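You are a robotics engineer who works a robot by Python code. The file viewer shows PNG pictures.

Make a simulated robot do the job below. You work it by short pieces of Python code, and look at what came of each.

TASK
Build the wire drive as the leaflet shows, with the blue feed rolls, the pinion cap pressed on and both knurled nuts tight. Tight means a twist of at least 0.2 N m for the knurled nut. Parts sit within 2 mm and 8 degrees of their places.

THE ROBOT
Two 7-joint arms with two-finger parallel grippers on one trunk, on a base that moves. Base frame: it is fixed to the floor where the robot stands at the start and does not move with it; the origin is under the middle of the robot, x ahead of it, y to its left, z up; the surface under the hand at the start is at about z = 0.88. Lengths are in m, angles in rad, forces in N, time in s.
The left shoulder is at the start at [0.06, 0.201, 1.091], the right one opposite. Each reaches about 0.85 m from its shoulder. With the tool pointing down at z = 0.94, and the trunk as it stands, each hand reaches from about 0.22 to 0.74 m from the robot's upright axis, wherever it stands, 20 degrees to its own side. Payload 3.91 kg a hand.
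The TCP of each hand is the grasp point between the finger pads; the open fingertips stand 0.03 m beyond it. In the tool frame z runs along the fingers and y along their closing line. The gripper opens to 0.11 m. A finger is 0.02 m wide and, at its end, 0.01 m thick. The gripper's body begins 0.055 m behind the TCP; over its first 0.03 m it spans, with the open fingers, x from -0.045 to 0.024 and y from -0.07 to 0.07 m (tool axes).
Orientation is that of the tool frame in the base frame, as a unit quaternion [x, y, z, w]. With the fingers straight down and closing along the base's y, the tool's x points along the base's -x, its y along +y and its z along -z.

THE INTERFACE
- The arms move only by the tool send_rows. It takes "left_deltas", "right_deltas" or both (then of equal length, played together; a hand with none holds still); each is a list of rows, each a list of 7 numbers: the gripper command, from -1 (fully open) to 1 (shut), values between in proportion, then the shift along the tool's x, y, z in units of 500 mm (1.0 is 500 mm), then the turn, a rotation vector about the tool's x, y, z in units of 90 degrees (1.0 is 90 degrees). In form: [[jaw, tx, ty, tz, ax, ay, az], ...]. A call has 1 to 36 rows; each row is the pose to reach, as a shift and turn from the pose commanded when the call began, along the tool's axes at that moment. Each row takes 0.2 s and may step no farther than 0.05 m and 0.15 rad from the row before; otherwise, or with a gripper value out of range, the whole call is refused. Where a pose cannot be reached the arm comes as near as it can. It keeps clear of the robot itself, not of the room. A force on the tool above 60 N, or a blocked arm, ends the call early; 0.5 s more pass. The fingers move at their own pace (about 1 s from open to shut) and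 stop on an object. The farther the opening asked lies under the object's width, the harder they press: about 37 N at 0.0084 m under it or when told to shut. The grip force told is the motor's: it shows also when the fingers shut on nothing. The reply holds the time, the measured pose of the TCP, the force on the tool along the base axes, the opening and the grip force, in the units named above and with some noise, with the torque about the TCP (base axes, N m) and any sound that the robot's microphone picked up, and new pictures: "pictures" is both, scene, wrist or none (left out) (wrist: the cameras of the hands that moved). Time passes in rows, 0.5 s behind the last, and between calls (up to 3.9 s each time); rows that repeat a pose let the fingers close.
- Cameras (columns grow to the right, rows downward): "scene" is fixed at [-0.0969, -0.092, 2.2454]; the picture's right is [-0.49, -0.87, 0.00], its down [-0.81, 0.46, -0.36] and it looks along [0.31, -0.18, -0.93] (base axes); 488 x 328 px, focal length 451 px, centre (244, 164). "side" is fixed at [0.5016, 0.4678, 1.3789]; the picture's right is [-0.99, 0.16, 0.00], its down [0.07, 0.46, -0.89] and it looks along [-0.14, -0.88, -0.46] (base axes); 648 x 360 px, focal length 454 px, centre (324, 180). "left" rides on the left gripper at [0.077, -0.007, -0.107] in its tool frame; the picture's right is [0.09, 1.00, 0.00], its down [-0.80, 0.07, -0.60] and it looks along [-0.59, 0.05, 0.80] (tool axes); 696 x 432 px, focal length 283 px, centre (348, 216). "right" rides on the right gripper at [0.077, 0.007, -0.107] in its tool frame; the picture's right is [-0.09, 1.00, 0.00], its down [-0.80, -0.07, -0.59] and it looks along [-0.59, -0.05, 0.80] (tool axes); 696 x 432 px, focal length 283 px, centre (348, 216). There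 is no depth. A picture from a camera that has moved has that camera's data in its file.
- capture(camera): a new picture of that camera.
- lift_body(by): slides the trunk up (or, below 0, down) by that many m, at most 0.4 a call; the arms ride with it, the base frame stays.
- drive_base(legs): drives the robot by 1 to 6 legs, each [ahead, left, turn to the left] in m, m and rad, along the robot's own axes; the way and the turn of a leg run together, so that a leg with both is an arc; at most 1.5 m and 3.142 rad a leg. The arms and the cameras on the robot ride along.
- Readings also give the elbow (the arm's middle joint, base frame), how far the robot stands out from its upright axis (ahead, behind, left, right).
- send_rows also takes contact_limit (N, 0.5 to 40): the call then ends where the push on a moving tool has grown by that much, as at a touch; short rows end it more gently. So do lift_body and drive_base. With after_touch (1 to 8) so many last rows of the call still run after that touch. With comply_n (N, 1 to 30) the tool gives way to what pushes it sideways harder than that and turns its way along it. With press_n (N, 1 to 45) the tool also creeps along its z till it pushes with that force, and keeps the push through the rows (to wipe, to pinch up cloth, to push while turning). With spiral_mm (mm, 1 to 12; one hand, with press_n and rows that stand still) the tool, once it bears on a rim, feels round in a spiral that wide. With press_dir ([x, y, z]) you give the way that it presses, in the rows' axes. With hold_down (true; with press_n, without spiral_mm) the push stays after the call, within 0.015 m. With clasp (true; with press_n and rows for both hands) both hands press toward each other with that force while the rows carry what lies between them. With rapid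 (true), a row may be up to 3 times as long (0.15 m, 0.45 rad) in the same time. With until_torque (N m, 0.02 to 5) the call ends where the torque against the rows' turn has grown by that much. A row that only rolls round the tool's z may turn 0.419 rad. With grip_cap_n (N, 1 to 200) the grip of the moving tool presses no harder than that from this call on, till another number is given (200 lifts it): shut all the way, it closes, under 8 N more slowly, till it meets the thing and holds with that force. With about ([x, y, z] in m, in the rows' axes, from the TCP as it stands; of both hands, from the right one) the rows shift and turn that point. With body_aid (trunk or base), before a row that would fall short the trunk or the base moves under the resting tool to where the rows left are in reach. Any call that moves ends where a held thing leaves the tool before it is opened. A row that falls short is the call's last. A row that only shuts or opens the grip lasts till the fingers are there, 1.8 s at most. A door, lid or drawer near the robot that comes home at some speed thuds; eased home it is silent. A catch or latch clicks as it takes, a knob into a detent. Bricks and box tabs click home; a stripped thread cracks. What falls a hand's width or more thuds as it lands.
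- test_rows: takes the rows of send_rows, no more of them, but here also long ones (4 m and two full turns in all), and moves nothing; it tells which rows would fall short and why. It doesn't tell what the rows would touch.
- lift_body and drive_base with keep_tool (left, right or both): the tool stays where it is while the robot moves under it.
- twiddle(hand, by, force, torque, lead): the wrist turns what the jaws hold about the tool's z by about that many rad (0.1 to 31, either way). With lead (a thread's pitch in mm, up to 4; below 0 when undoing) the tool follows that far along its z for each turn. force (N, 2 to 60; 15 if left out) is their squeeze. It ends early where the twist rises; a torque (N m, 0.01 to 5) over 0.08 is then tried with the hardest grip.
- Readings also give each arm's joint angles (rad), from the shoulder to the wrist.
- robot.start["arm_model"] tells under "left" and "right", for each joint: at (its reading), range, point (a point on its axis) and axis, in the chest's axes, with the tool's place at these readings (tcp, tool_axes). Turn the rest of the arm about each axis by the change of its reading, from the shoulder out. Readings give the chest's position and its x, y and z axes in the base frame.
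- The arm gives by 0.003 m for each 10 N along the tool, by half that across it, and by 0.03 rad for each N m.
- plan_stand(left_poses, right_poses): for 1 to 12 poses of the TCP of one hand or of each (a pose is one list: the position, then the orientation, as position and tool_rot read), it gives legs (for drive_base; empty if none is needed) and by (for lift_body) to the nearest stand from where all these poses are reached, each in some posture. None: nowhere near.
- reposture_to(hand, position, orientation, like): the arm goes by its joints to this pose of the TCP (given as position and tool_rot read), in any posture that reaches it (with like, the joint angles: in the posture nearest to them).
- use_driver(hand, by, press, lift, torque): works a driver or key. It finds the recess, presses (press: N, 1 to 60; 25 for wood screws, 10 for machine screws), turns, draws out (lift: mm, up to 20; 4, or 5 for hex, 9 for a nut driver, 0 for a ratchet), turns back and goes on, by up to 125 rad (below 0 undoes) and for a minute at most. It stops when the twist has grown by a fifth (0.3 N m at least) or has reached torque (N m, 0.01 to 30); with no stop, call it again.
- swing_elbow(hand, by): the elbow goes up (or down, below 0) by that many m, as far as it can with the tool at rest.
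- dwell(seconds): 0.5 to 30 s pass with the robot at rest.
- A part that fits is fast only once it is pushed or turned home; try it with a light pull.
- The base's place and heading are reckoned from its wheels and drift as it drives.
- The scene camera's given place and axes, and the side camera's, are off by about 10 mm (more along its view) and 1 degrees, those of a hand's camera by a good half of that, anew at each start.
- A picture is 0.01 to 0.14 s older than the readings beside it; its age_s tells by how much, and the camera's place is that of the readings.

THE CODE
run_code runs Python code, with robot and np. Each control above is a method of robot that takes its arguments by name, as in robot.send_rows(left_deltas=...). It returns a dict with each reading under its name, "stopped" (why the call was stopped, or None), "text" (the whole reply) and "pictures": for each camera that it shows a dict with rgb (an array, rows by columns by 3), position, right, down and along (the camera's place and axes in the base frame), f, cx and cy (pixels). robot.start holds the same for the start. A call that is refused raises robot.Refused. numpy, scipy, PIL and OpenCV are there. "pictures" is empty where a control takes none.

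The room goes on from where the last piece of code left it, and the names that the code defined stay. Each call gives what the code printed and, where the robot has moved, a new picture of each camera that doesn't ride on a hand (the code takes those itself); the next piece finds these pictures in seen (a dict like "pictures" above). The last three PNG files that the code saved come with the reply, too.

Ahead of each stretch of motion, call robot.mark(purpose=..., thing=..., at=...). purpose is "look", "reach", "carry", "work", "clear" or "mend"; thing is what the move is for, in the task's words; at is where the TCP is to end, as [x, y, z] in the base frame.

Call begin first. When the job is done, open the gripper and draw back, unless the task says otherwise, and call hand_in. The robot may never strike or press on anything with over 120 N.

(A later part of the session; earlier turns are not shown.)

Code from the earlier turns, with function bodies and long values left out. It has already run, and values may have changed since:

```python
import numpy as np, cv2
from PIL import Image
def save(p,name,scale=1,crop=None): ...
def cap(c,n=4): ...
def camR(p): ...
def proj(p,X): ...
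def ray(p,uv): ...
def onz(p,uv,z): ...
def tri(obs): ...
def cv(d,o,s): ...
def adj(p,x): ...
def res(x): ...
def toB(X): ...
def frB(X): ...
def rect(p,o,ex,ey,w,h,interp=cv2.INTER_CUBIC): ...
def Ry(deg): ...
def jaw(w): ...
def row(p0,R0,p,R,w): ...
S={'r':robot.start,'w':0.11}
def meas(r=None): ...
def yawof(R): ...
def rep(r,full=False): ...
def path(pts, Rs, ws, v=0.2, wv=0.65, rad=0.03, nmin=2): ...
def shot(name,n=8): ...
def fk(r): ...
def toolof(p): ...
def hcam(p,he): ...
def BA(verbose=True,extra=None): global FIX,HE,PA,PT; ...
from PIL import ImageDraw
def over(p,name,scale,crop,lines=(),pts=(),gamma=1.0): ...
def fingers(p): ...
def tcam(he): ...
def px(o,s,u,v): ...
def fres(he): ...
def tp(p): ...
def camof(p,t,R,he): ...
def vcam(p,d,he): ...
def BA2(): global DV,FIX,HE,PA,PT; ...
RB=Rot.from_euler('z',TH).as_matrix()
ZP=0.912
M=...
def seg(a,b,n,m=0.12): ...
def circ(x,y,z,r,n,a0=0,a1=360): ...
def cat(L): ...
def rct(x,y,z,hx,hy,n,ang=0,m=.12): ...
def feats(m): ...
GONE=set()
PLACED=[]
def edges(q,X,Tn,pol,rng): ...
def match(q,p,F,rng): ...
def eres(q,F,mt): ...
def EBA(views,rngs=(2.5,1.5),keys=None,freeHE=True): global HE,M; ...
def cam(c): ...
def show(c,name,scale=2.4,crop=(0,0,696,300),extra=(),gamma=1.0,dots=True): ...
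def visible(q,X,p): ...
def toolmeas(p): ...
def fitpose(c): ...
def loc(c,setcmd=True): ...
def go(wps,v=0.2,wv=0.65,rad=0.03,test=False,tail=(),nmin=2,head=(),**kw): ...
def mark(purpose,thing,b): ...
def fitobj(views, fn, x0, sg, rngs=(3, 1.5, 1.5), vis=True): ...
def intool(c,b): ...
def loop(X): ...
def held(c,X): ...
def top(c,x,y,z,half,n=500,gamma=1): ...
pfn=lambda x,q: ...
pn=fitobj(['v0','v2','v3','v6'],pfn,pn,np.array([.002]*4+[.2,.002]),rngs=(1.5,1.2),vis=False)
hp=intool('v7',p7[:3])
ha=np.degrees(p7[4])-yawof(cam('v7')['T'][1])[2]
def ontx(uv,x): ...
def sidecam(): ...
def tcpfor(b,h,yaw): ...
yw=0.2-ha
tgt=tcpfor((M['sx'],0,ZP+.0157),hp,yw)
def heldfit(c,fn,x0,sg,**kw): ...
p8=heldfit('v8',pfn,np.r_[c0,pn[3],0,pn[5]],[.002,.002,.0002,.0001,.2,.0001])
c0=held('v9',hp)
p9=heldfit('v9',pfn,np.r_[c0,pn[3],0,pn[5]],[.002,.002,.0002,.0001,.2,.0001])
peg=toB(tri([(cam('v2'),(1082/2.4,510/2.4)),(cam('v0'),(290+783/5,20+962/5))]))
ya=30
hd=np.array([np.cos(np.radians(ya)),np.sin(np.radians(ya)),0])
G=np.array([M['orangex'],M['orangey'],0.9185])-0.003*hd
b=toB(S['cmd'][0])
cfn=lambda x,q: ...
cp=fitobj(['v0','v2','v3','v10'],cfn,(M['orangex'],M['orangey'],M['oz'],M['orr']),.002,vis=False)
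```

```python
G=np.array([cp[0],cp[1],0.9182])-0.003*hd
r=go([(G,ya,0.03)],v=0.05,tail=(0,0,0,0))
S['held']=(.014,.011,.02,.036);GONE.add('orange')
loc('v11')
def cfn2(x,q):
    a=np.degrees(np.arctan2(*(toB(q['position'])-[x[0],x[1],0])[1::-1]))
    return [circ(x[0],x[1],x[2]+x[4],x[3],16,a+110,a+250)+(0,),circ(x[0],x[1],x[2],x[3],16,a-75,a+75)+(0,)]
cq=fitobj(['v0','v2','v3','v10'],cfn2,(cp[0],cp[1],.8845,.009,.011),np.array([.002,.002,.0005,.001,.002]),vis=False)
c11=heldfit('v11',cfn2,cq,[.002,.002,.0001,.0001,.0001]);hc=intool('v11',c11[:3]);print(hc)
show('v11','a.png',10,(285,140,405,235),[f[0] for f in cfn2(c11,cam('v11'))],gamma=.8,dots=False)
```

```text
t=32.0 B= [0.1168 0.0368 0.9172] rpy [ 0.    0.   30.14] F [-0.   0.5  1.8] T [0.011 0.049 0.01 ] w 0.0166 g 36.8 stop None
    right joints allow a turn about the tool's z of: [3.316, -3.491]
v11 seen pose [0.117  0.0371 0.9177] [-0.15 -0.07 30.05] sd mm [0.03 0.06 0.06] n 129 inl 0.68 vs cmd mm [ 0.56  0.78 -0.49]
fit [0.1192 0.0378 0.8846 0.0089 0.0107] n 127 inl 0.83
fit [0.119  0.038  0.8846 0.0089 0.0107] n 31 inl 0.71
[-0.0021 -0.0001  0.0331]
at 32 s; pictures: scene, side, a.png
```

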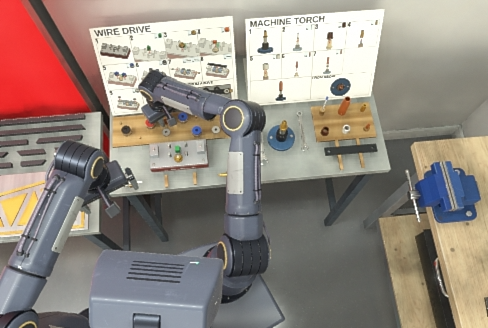

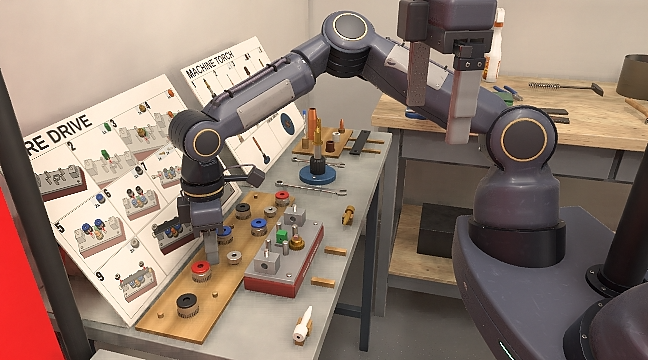

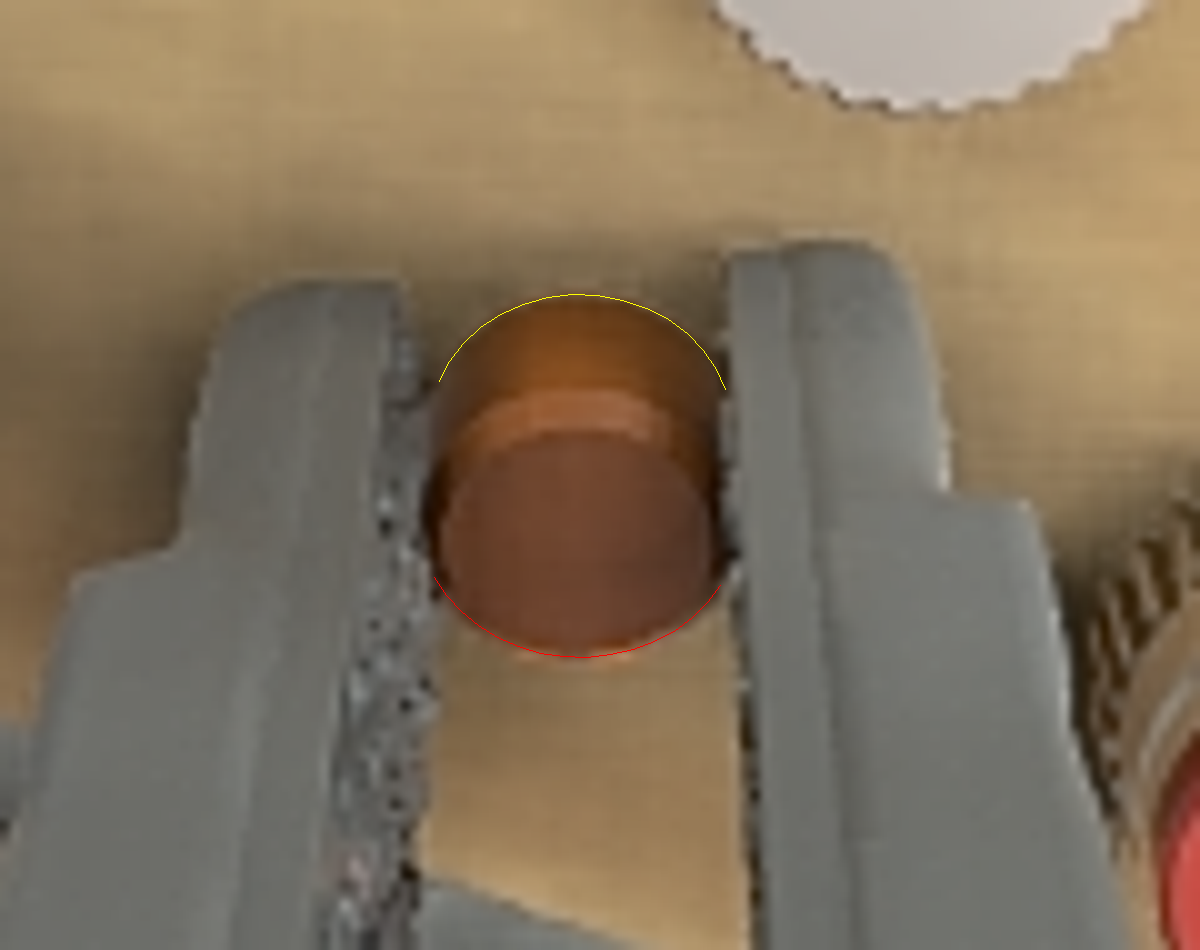

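```python
tgt=tcpfor((M['sx'],0,ZP+.016),hc,0);print(tgt)
b=toB(S['cmd'][0])
mark('carry','pinion cap',tgt)
r=go([((b[0],b[1],0.995),None,None),((tgt[0],tgt[1],1.0),0,None),(tgt+[0,0,.0125],0,None)],v=0.16,rad=.03)
loc('v12')
c0=held('v12',hc);c12=heldfit('v12',cfn2,np.r_[c0,cq[3:]],[.002,.002,.0001,.0001,.0001]);print(c0,intool('v12',c12[:3]))
show('v12','a.png',6,(205,90,485,250),[f[0] for f in cfn2(c12,cam('v12'))],gamma=.9)
```

```text
[-0.0284  0.0001  0.9611]
t=34.6 B= [-0.0292 -0.0016  0.9736] rpy [0.09 0.14 0.28] F [ 0.3 -0.2  0.7] T [-0.021  0.023 -0.01 ] w 0.0166 g 36.4 stop None
    right joints allow a turn about the tool's z of: [2.967, -4.363]
v12 seen pose [-0.0299 -0.0006  0.9734] [0.13 0.05 0.2 ] sd mm [0.08 0.11 0.08] n 151 inl 0.81 vs cmd mm [-1.47 -0.68 -0.2 ]
fit [-0.0277 -0.0006  0.9403  0.009   0.0107] n 32 inl 0.72
[-0.0279 -0.0006  0.9403] [-0.0023 -0.0001  0.0331]
at 35 s; pictures: scene, side, a.png
```

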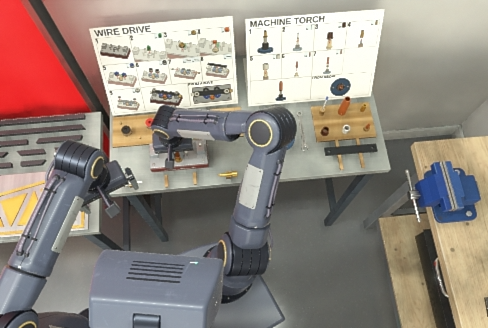

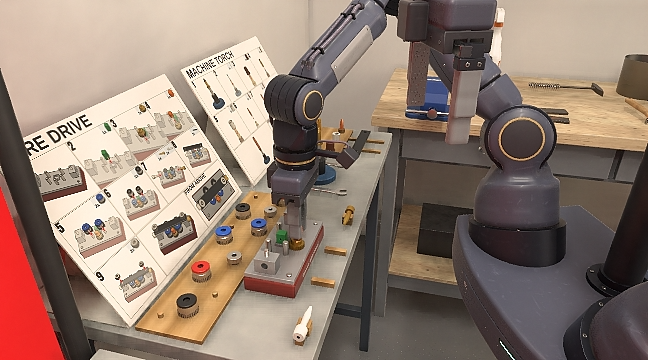

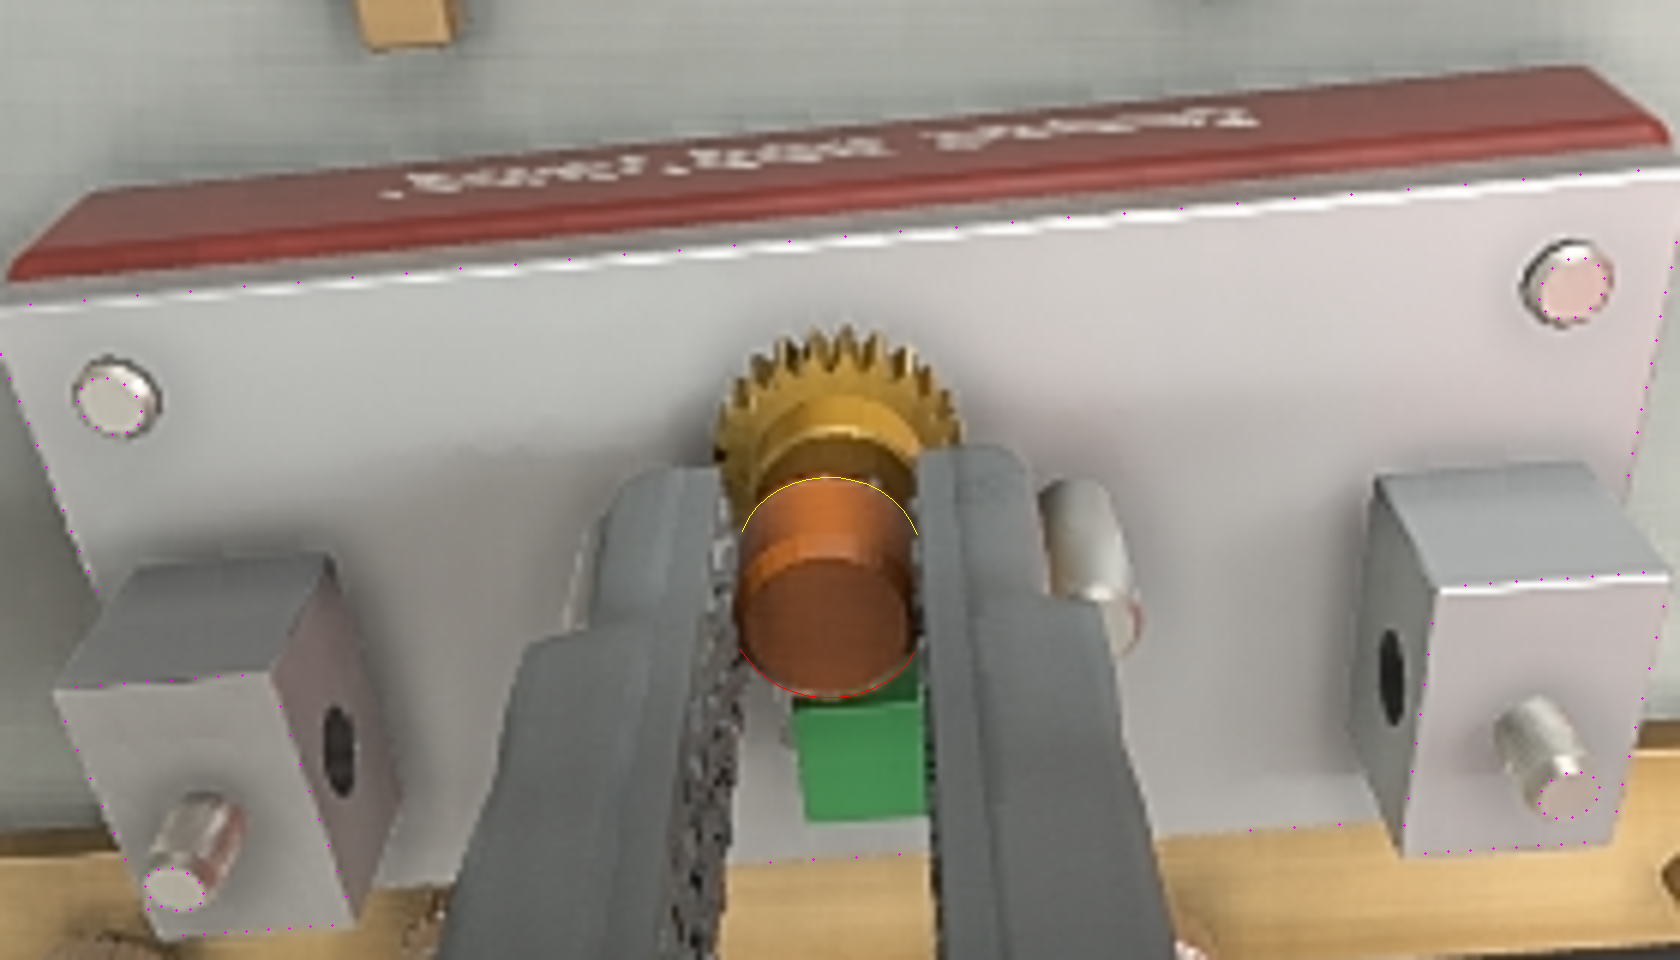

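```python
tgt=tgt+[-.0002,0,0]
r=go([(tgt+[0,0,.0103],0,None),(tgt+[0,0,-.002],0,None)],v=0.008,rad=.001,contact_limit=6)
loc('v13')
c0=held('v13',hc);c12=heldfit('v13',cfn2,np.r_[c0,cq[3:]],[.002,.002,.0001,.0001,.0001]);print(c0,intool('v13',c12[:3]))
show('v13','a.png',6,(205,90,485,250),[f[0] for f in cfn2(c12,cam('v13'))],gamma=.9)
```

```text
t=37.2 B= [-0.0285 -0.0011  0.9644] rpy [ 0.07  0.25 -0.05] F [-0.9  0.6  0.1] T [-0.008  0.018 -0.01 ] w 0.0166 g 37.4 stop stopped in row 11 (right hand): the force on the tool changed by as much as was asked; the commanded pose now lies on the row's line, as far along as the tool got
    right joints allow a turn about the tool's z of: [2.967, -4.363] | stopped in row 11 (right hand): the force on the tool changed by as much as was asked; the commanded pose now lies on the row's line, as far along as the tool got
v13 seen pose [-0.0281  0.0001  0.9628] [ 0.06  0.14 -0.17] sd mm [0.07 0.1  0.08] n 149 inl 0.82 vs cmd mm None
fit [-0.0258  0.0001  0.9297  0.009   0.0107] n 26 inl 0.77
[-0.0261  0.0001  0.9297] [-0.0024 -0.0001  0.0331]
at 37 s; pictures: scene, side, a.png
```

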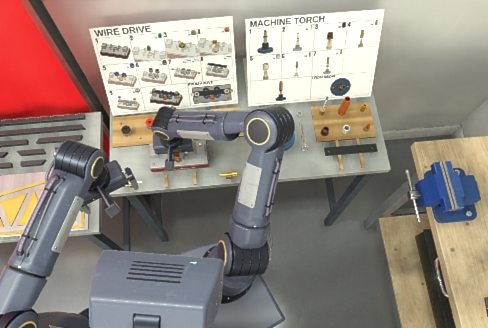

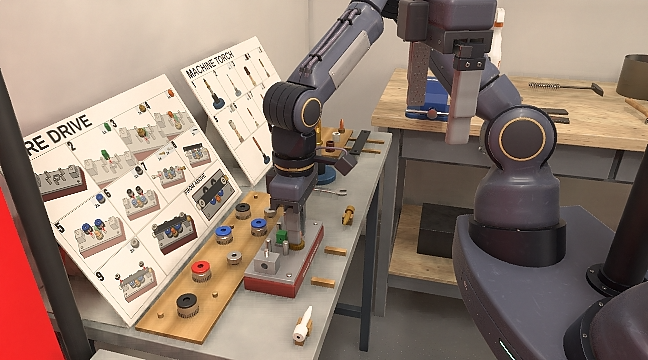

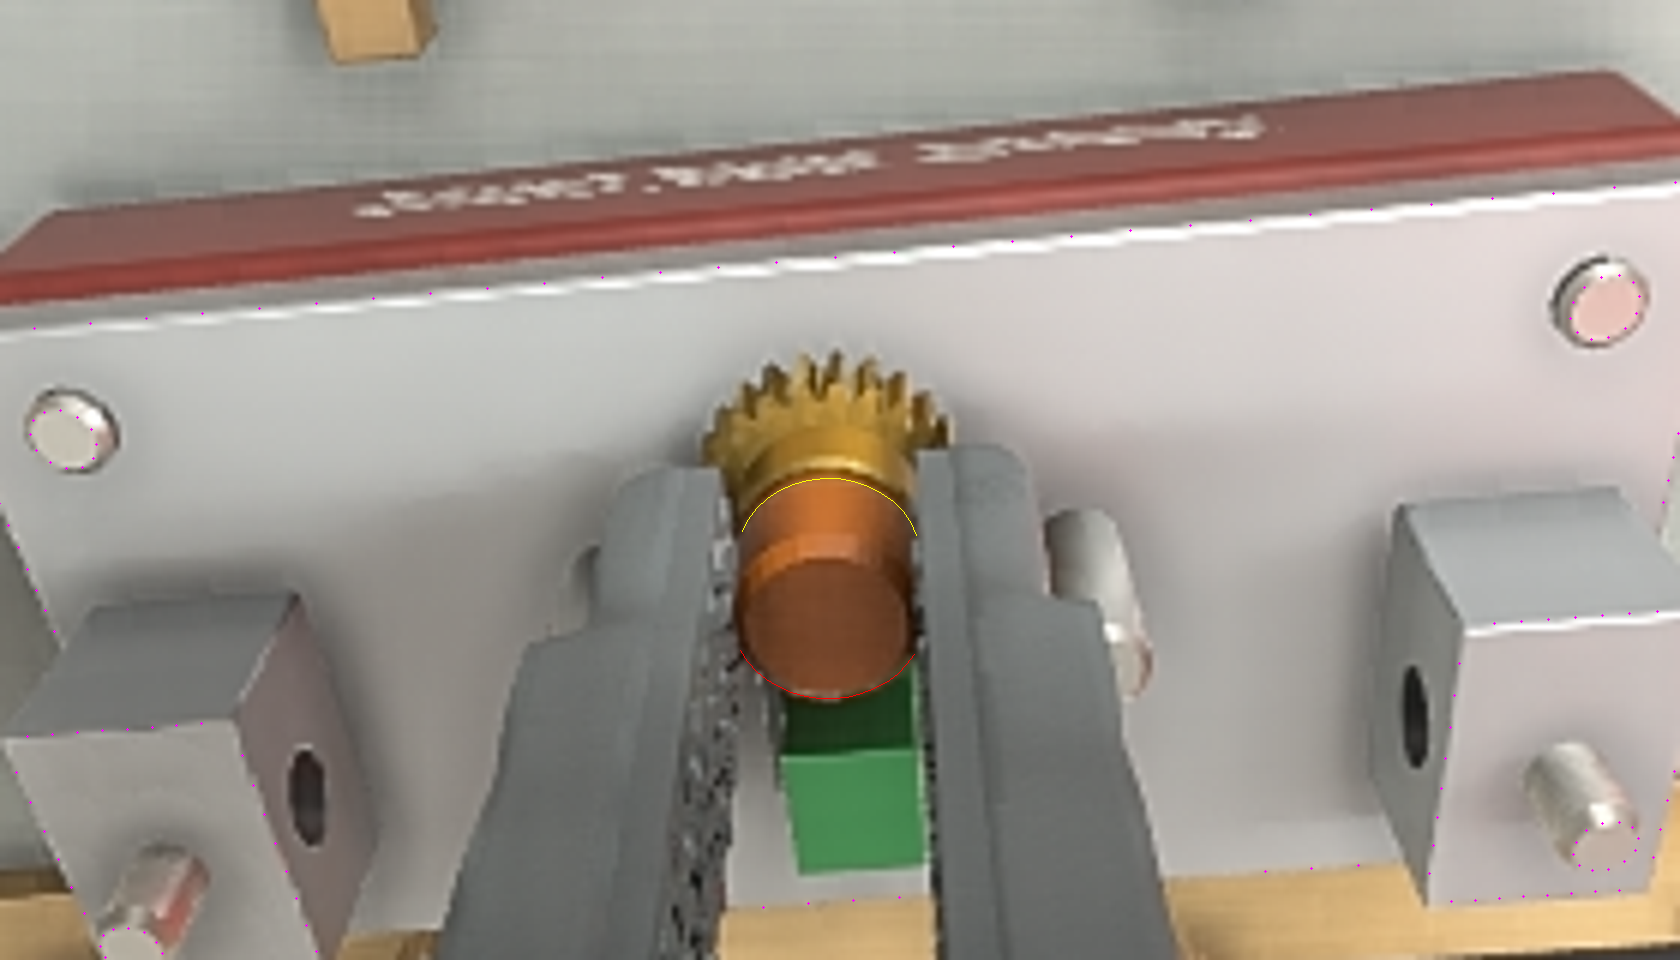

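```python
mark('work','pinion cap',tgt)
r=go([],head=(0,)*7,press_n=25)
loc('v14',False)
c0=held('v14',hc);c12=heldfit('v14',cfn2,np.r_[M['sx'],0,c0[2],cq[3:]],[.00003,.002,.002,.0001,.0001]);print(c0,intool('v14',c12[:3]))
show('v14','a.png',6,(205,90,485,250),[f[0] for f in cfn2(c12,cam('v14'))],gamma=.9)
```

```text
t=38.8 B= [-0.0275 -0.0003  0.9622] rpy [-0.11 -0.02 -0.05] F [-3.7 -4.5 25.2] T [-0.123  0.056  0.05 ] w 0.0166 g 36.9 stop None
    right joints allow a turn about the tool's z of: [2.967, -4.363] | heard: snap
v14 seen pose [-0.0288  0.0002  0.9616] [-0.04 -0.09 -0.11] sd mm [0.07 0.1  0.08] n 143 inl 0.87 vs cmd mm None
fit [-0.0264  0.0001  0.9287  0.009   0.0107] n 28 inl 0.75
[-0.0266  0.0001  0.9285] [-0.0023 -0.0001  0.0328]
at 39 s; pictures: scene, side, a.png
```

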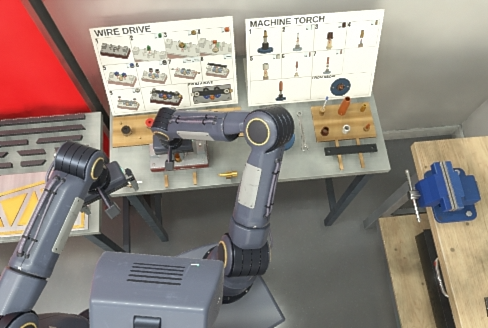

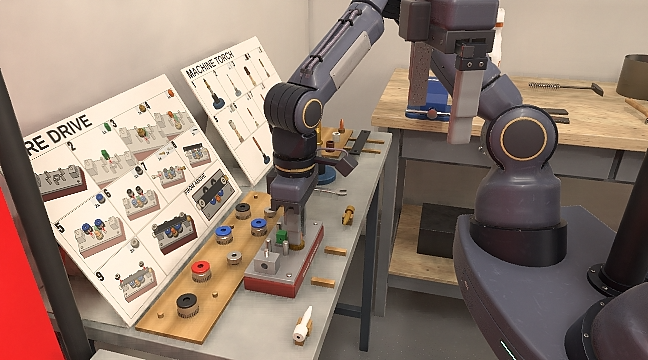

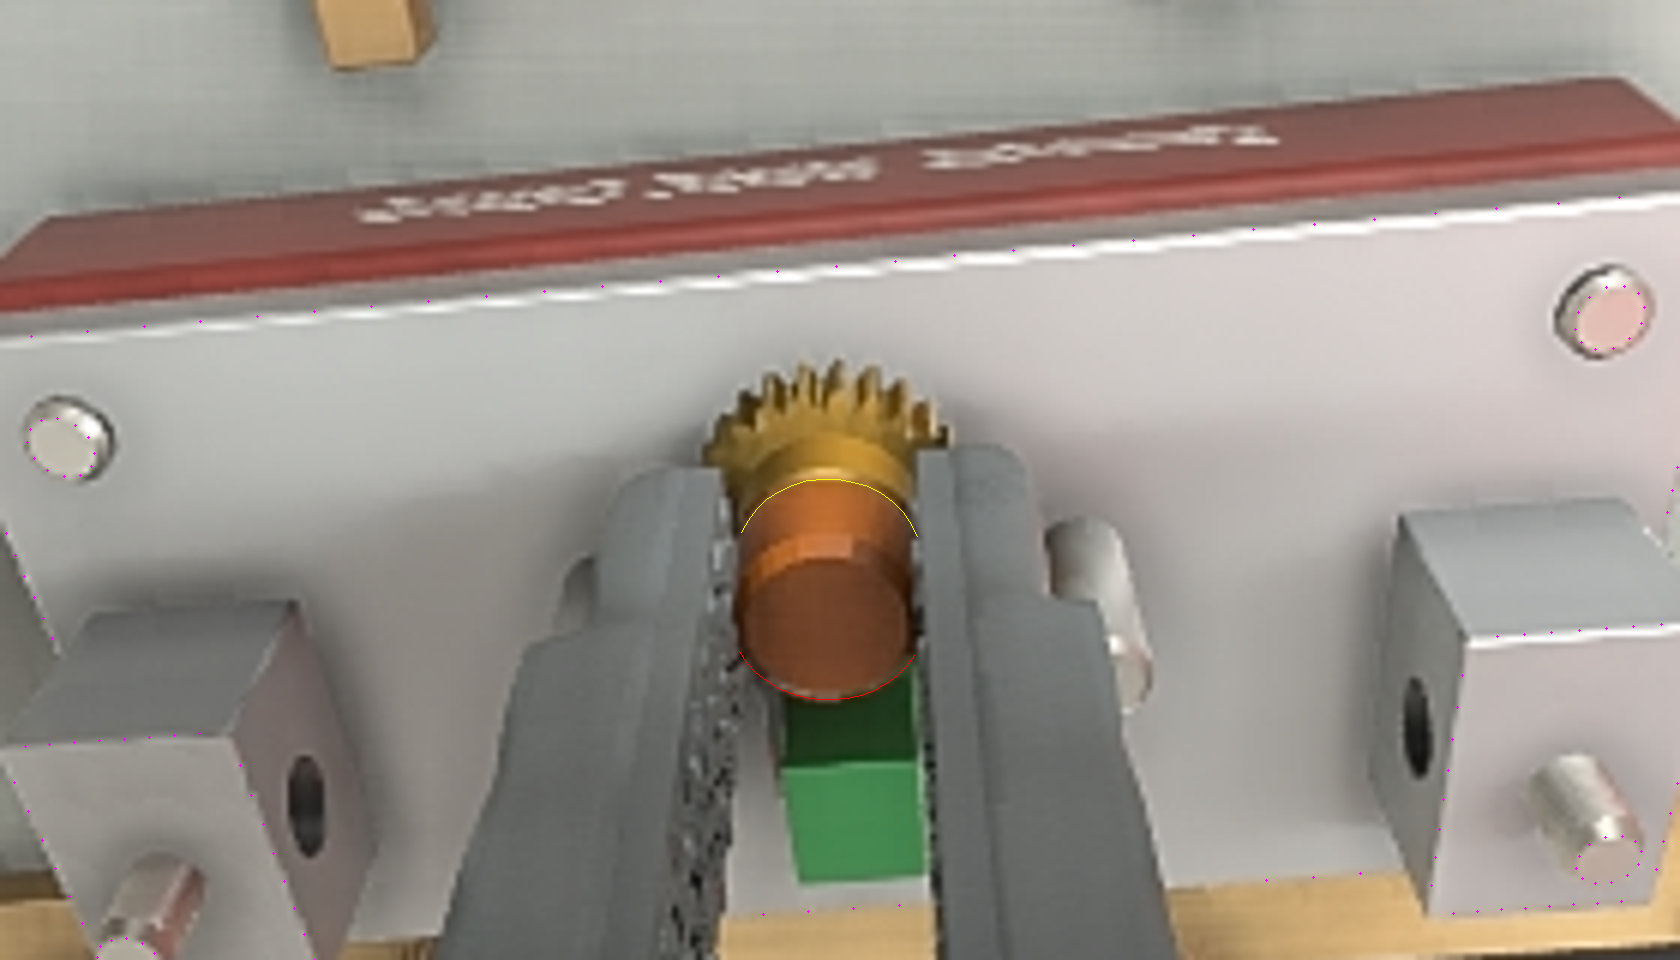

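```python
S['cmd']=cam('v14')['T'];b=toB(S['cmd'][0])
r=go([(b+[0,0,.0012],None,None)],v=0.01,tail=(0,0))
loc('v15',False)
```

```text
t=40.1 B= [-0.0275 -0.0003  0.9622] rpy [-0.14  0.09 -0.05] F [-4.9 -3.7 22.5] T [-0.077  0.076 -0.01 ] w 0.0166 g 37.1 stop None
    right joints allow a turn about the tool's z of: [2.967, -4.363]
v15 seen pose [-0.0287  0.0002  0.9616] [-0.04 -0.04 -0.11] sd mm [0.07 0.1  0.08] n 145 inl 0.83 vs cmd mm [ 0.03 -0.   -1.19]
at 40 s; pictures: scene, side
```

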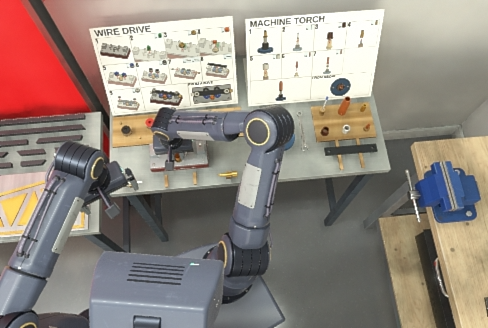

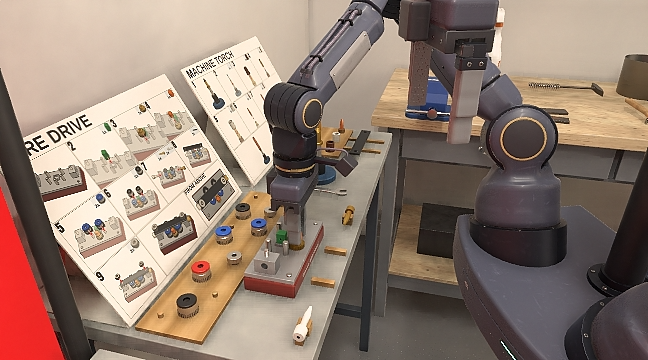

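```python
b=toB(S['cmd'][0])
r=go([(b+[0,0,.0078],None,None)],v=0.015,tail=(0,0))
loc('v15',False)
```

```text
t=41.8 B= [-0.0274 -0.0003  0.9622] rpy [ 0.18  0.27 -0.05] F [-2.4  1.7  0.6] T [0.018 0.008 0.   ] w 0.0166 g 36.8 stop None
    right joints allow a turn about the tool's z of: [2.967, -4.363]
v15 seen pose [-0.0286  0.      0.9616] [ 0.16  0.18 -0.11] sd mm [0.07 0.1  0.08] n 146 inl 0.84 vs cmd mm [ 0.13 -0.17 -8.96]
at 42 s; pictures: scene, side
```

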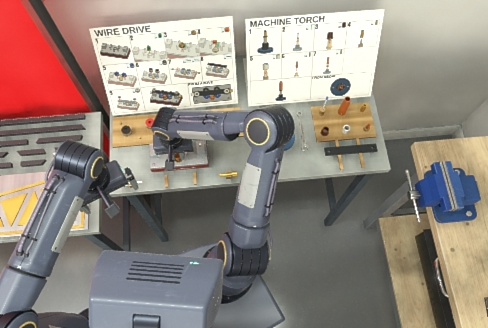

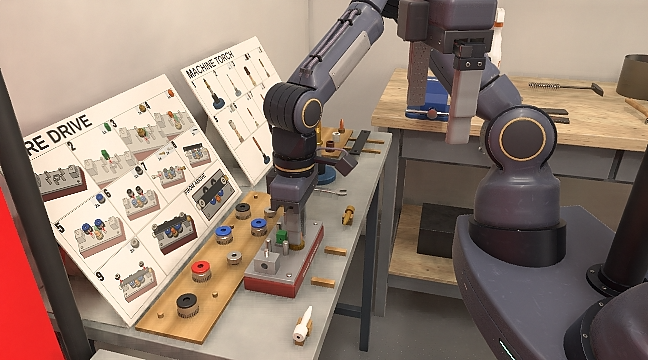

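```python
S['cmd']=cam('v15')['T'];b=toB(S['cmd'][0])
r=go([(b+[0,0,.0013],None,None)],v=0.015,tail=(0,0))
loc('v15',False)
```

```text
t=42.9 B= [-0.0274 -0.0003  0.9622] rpy [ 0.07  0.25 -0.05] F [-3.9  0.6 -0.6] T [0.009 0.004 0.04 ] w 0.0166 g 37.2 stop None
    right joints allow a turn about the tool's z of: [2.967, -4.363]
v15 seen pose [-0.0286  0.0001  0.9616] [ 0.07  0.19 -0.13] sd mm [0.07 0.1  0.08] n 142 inl 0.81 vs cmd mm [ 0.02  0.04 -1.33]
at 43 s; pictures: scene, side
```

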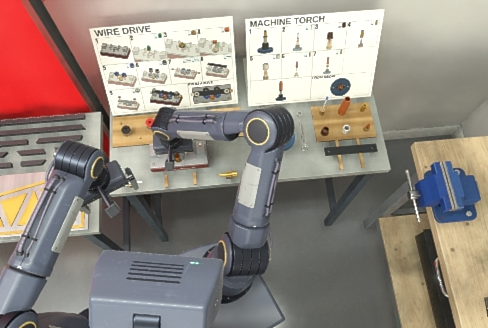

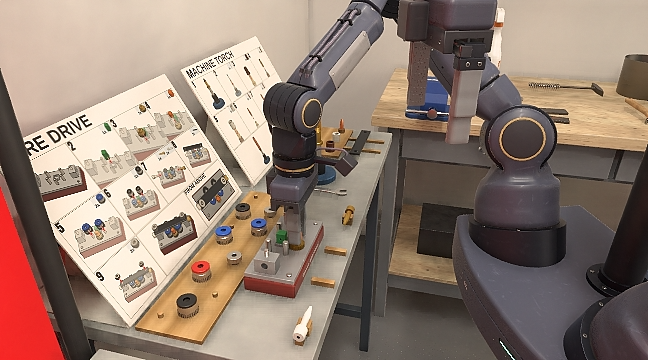

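```python
b=toB(S['cmd'][0])
r=go([(b+[-.0005,0,.0014],None,None)],v=0.015,tail=(0,0))
loc('v15',False)
```

```text
t=44.0 B= [-0.0273 -0.0003  0.9622] rpy [ 0.04  0.36 -0.19] F [-3.6  1.2 -5.6] T [0.009 0.004 0.03 ] w 0.0166 g 36.9 stop None
    right joints allow a turn about the tool's z of: [2.967, -4.363]
v15 seen pose [-0.0286  0.0001  0.9616] [ 0.02  0.26 -0.18] sd mm [0.07 0.1  0.08] n 145 inl 0.81 vs cmd mm [ 0.55  0.13 -2.71]
at 44 s; pictures: scene, side
```

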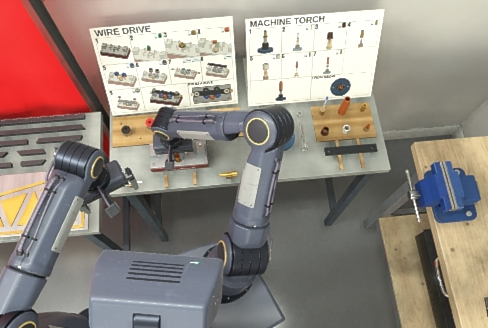

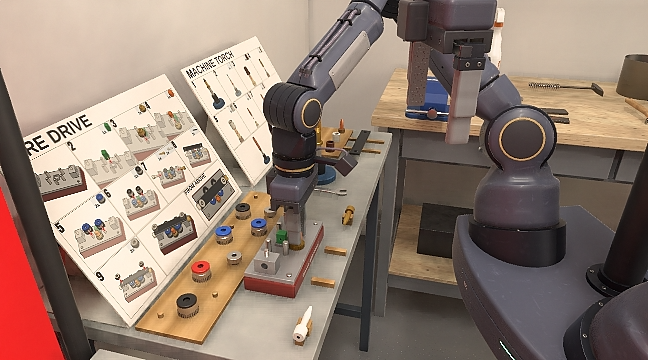

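```python
def clearance(c,yaw,off,obst,r0=.0145,r1=.0275):
    h=np.array([np.cos(np.radians(yaw)),np.sin(np.radians(yaw))]);a=np.array([-h[1],h[0]])
    U,W=np.meshgrid(np.linspace(-.01,.01,21),np.r_[np.linspace(r0,r1,14),-np.linspace(r0,r1,14)])
    Q=np.array(c)+(U.ravel()[:,None]+off)*h+W.ravel()[:,None]*a;d=[]
    for x,y,r_ in obst:
        d.append((np.hypot(Q[:,0]-x,Q[:,1]-y)-r_).min() if np.isscalar(r_) else np.hypot(np.maximum(abs(Q[:,0]-x)-r_[0],0),np.maximum(abs(Q[:,1]-y)-r_[1],0)).min())
    return min(d)
base=[(-.0264,0,.0097),(0,0,(.0083,.0073)),(0,.072,(.0176,.0117)),(0,-.072,(.0176,.0117))]
for nm,c,ob in [('blueR',(-.0153,-.026),[(.0153,-.026,.005),(-.0153,.026,.015)]),('blackR',(.0153,-.026),[(-.0153,-.026,.015),(.0153,.026,.015)])]:
    print(nm)
    for off in(-.003,0,.003): print(off,{y:round(clearance(c,y,off,base+ob)*1e3,1) for y in range(-80,91,10) if clearance(c,y,off,base+ob)>0})
def polar(c,x,y,z,r0,r1,n=1440,m=60):
    q=cam(c);a=np.radians((np.arange(n)+.5)*360/n);r_=np.linspace(r1,r0,m)[:,None]
    X=np.stack([x+r_*np.cos(a),y+r_*np.sin(a),np.full((m,n),z)],-1);uv=(proj(q,frB(X))-.5).astype(np.float32)
    return np.clip(cv2.remap(q['rgb'].astype(np.float32),uv[...,0],uv[...,1],cv2.INTER_CUBIC),0,255)
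ims=[polar('v6',pn[0],pn[1],.8925,.009,.017),polar('v12',M['sx'],0,.920,.009,.017),polar('v12',M['sx'],0,.912,.009,.017)]
for c,n in[('v2','blue1'),('v3','blue1'),('v1','blue1'),('v10','blue2'),('v2','blue2'),('v6','black1'),('v7','black1'),('v6','redR')]: ims.append(polar(c,M[n+'x'],M[n+'y'],.8846,.012,.020))
Image.fromarray(np.vstack(ims).astype(np.uint8)).save('a.png')
```

```text
blueR
-0.003 {60: np.float64(0.3)}
0 {}
0.003 {}
blackR
-0.003 {-20: np.float64(0.1)}
0 {-30: np.float64(1.5), -20: np.float64(3.0), -10: np.float64(0.2)}
0.003 {-40: np.float64(1.4), -30: np.float64(4.0), -20: np.float64(4.0), -10: np.float64(3.2)}
at 44 s; pictures: a.png
```

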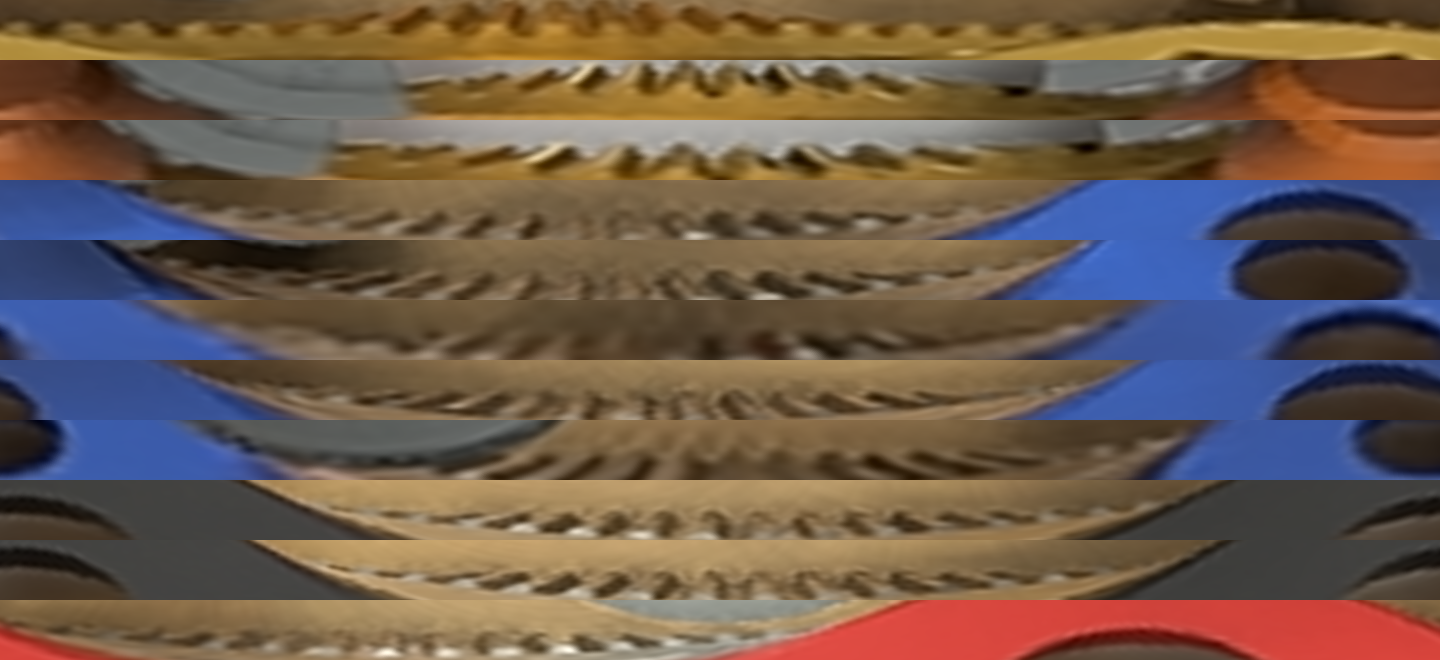

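```python
for off in(-.004,-.005,-.006): print(off,{y:float(round(clearance((-.0153,-.026),y,off,base+[(.0153,-.026,.005)],r1=.027)*1e3,1)) for y in range(30,91,5)})
def strip(c,x,y,z,r0,r1,span=40):
    q=cam(c);a0=np.degrees(np.arctan2(*(toB(q['position'])-[x,y,0])[1::-1]))%360;a0=round(a0/10)*10
    n=span*2*20;m=130;a=np.radians(a0-span+(np.arange(n)+.5)/20);r_=np.linspace(r1,r0,m)[:,None]
    X=np.stack([x+r_*np.cos(a),y+r_*np.sin(a),np.full((m,n),z)],-1);uv=(proj(q,frB(X))-.5).astype(np.float32)
    A=cv2.remap(q['rgb'].astype(np.float32),uv[...,0],uv[...,1],cv2.INTER_CUBIC);lo,hi=np.percentile(A,[1,99]);im=Image.fromarray(np.clip((A-lo)/(hi-lo)*255,0,255).astype(np.uint8));d=ImageDraw.Draw(im)
    for k in range(0,2*span+1,10): d.line([(k*20,0),(k*20,10)],fill='red');d.text((k*20+2,2),'%s %d'%(c,a0-span+k),fill='red')
    return np.asarray(im)
Image.fromarray(np.vstack([strip(c,M['sx'],0,.912,.009,.017) for c in['v9','v12','v13']]+[strip(c,M[n+'x'],M[n+'y'],.8846,.011,.019) for c,n in[('v2','blue1'),('v3','blue1'),('v10','blue2'),('v11','blue2'),('v7','black1')]])).save('a.png')
```

```text
-0.004 {30: -8.6, 35: -9.0, 40: -7.5, 45: -5.2, 50: -2.9, 55: -0.8, 60: 1.3, 65: 2.0, 70: -0.2, 75: -1.8, 80: -1.8, 85: -1.5, 90: -1.4}
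-0.005 {30: -8.6, 35: -8.6, 40: -6.5, 45: -4.2, 50: -1.9, 55: 0.2, 60: 2.3, 65: 3.0, 70: 0.7, 75: -1.1, 80: -1.8, 85: -1.5, 90: -1.4}
-0.006 {30: -8.6, 35: -7.8, 40: -5.5, 45: -3.2, 50: -0.9, 55: 1.2, 60: 3.3, 65: 4.0, 70: 1.7, 75: -0.3, 80: -1.6, 85: -1.5, 90: -1.4}
at 44 s; pictures: a.png
```

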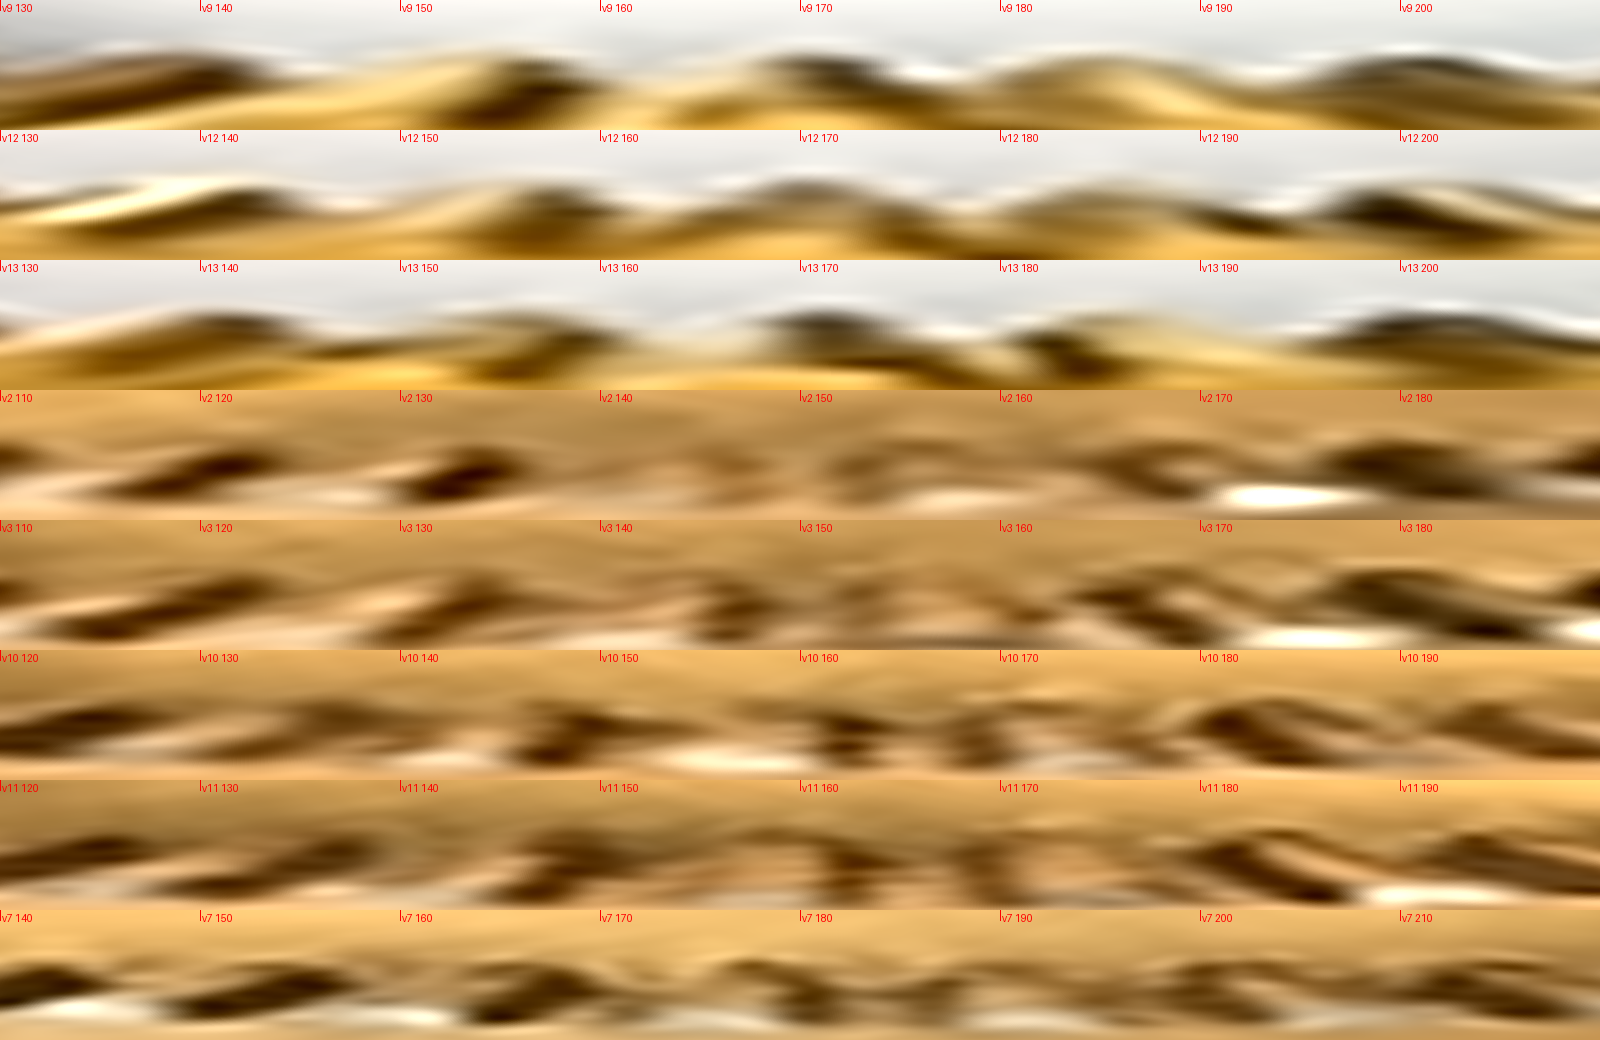

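```python
def hdg(y): return np.array([np.cos(np.radians(y)),np.sin(np.radians(y)),0])
def leave(thing,w):
    b=toB(S['cmd'][0]);mark('clear',thing,b);go([],head=(w,w));S['held']=None;return b
def rfn(x,q): return [circ(x[0],x[1],x[2],M['rh'],20)+(0,),circ(x[0],x[1],x[2],M['ro'],48)+(2,)]
S['cmd']=(cam('v15')['T'][0]+RB@[.0005,0,.002],S['cmd'][1])
b=leave('pinion cap',0.0225);PLACED.append((M['sx'],0,.0105,0,ZP+.03))
n='blue1';ya=26.7;G=np.array([M[n+'x'],M[n+'y'],.9285])-.0055*hdg(ya)
mark('reach','first blue feed roll',G)
r=go([((b[0],b[1],1.0),0,0.0225),((G[0],G[1],0.997),ya,0.041),((G[0],G[1],0.946),ya,0.041)],v=0.16,rad=.025)
loc('v16')
show('v16','a.png')
```

```text
t=45.2 B= [-0.027  -0.0002  0.9625] rpy [-0.02  0.11 -0.17] F [ 0.3 -0.4 -0.2] T [ 0.03  -0.019 -0.05 ] w 0.023 g 0.1 stop None
    right joints allow a turn about the tool's z of: [2.967, -4.363]
t=47.3 B= [ 0.0664 -0.0648  0.9481] rpy [ 0.11 -0.   26.81] F [-0.8 -0.  -0.2] T [0.009 0.004 0.   ] w 0.0411 g 0.2 stop None
    right joints allow a turn about the tool's z of: [3.665, -3.491]
v16 seen pose [ 0.0663 -0.0639  0.947 ] [-0.1  -0.12 26.71] sd mm [0.04 0.04 0.05] n 309 inl 0.64 vs cmd mm [1.06 0.61 1.05]
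at 47 s; pictures: scene, side, a.png
```

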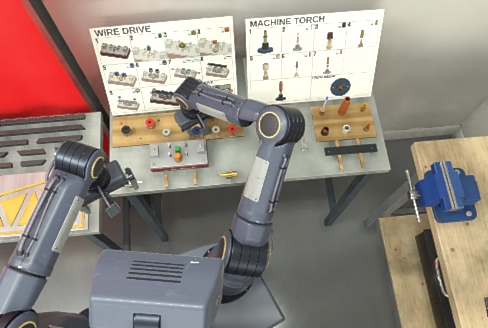

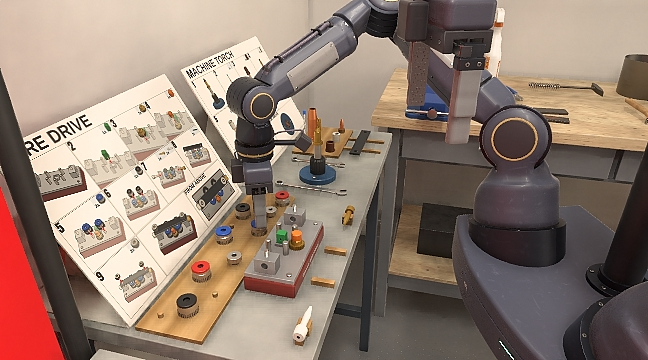

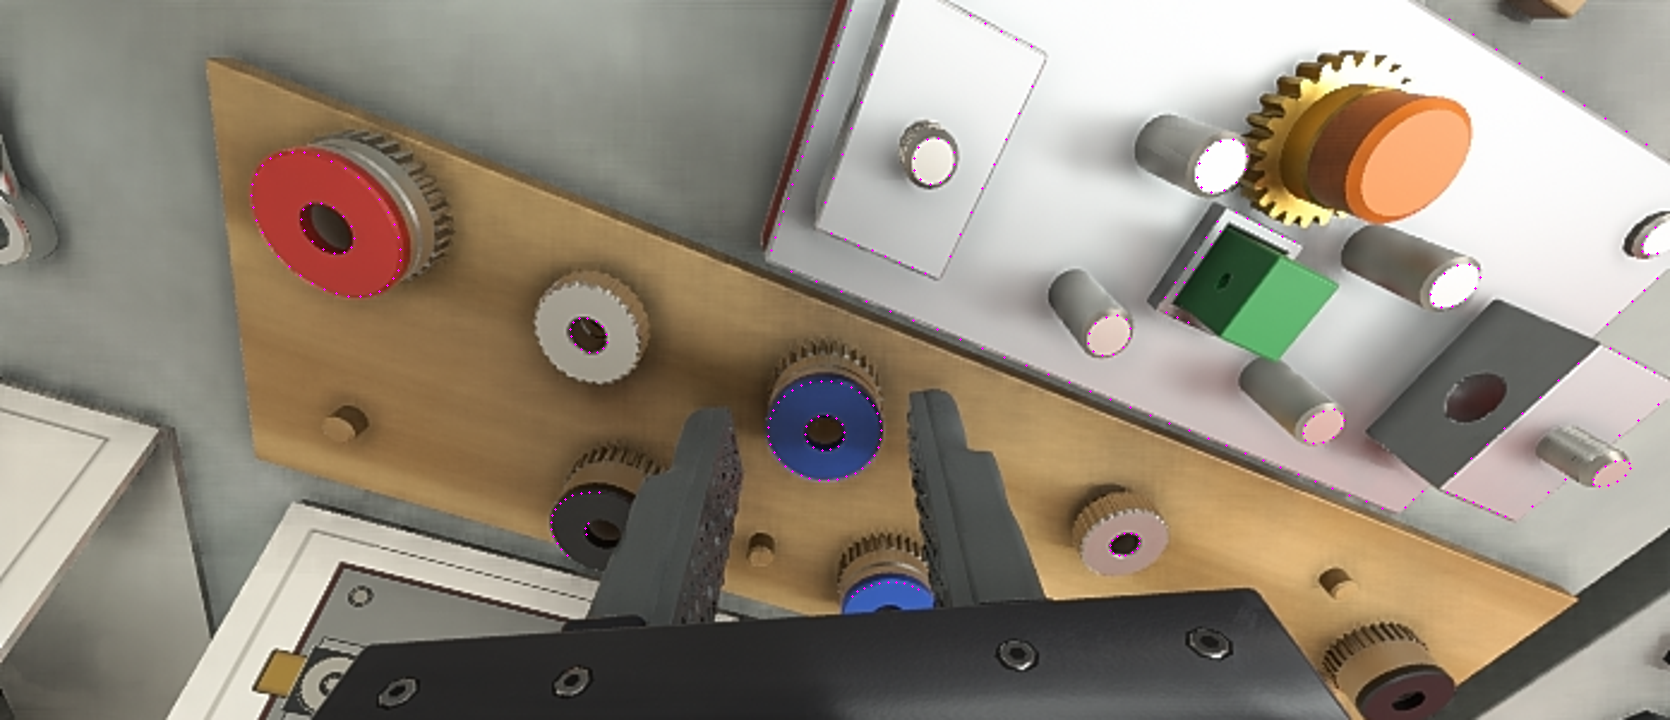

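```python
r=go([(G,ya,0.041)],v=0.05,tail=(0,0,0,0))
S['held']=(.023,.018,.019,.045);GONE.add(n)
loc('v17',False)
x=heldfit('v17',rfn,(M[n+'x'],M[n+'y'],M['rz']),[.002,.002,.0001]);hr=intool('v17',x);print(hr)
show('v17','a.png',10,(280,135,410,235),[loop(f[0]) for f in rfn(x,0)],gamma=.8,dots=False)
Image.fromarray(np.vstack([strip('v16',M[n+'x'],M[n+'y'],.8846,.011,.019),strip('v17',x[0],x[1],.8846,.011,.019)])).save('b.png')
```

```text
t=49.9 B= [ 0.0647 -0.0674  0.9282] rpy [-0.12 -0.11 26.69] F [-0.1  0.3 -0.9] T [0.001 0.022 0.01 ] w 0.0285 g 36.8 stop None
    right joints allow a turn about the tool's z of: [3.665, -3.491]
v17 seen pose [ 0.0647 -0.0657  0.9283] [-0.07 -0.02 26.61] sd mm [0.02 0.04 0.05] n 238 inl 0.68 vs cmd mm [-0.56 -1.26 -0.21]
fit [ 0.0705 -0.063   0.9072] n 47 inl 0.94
[-0.0064 -0.0001  0.0211]
at 50 s; pictures: scene, side, a.png, b.png
```

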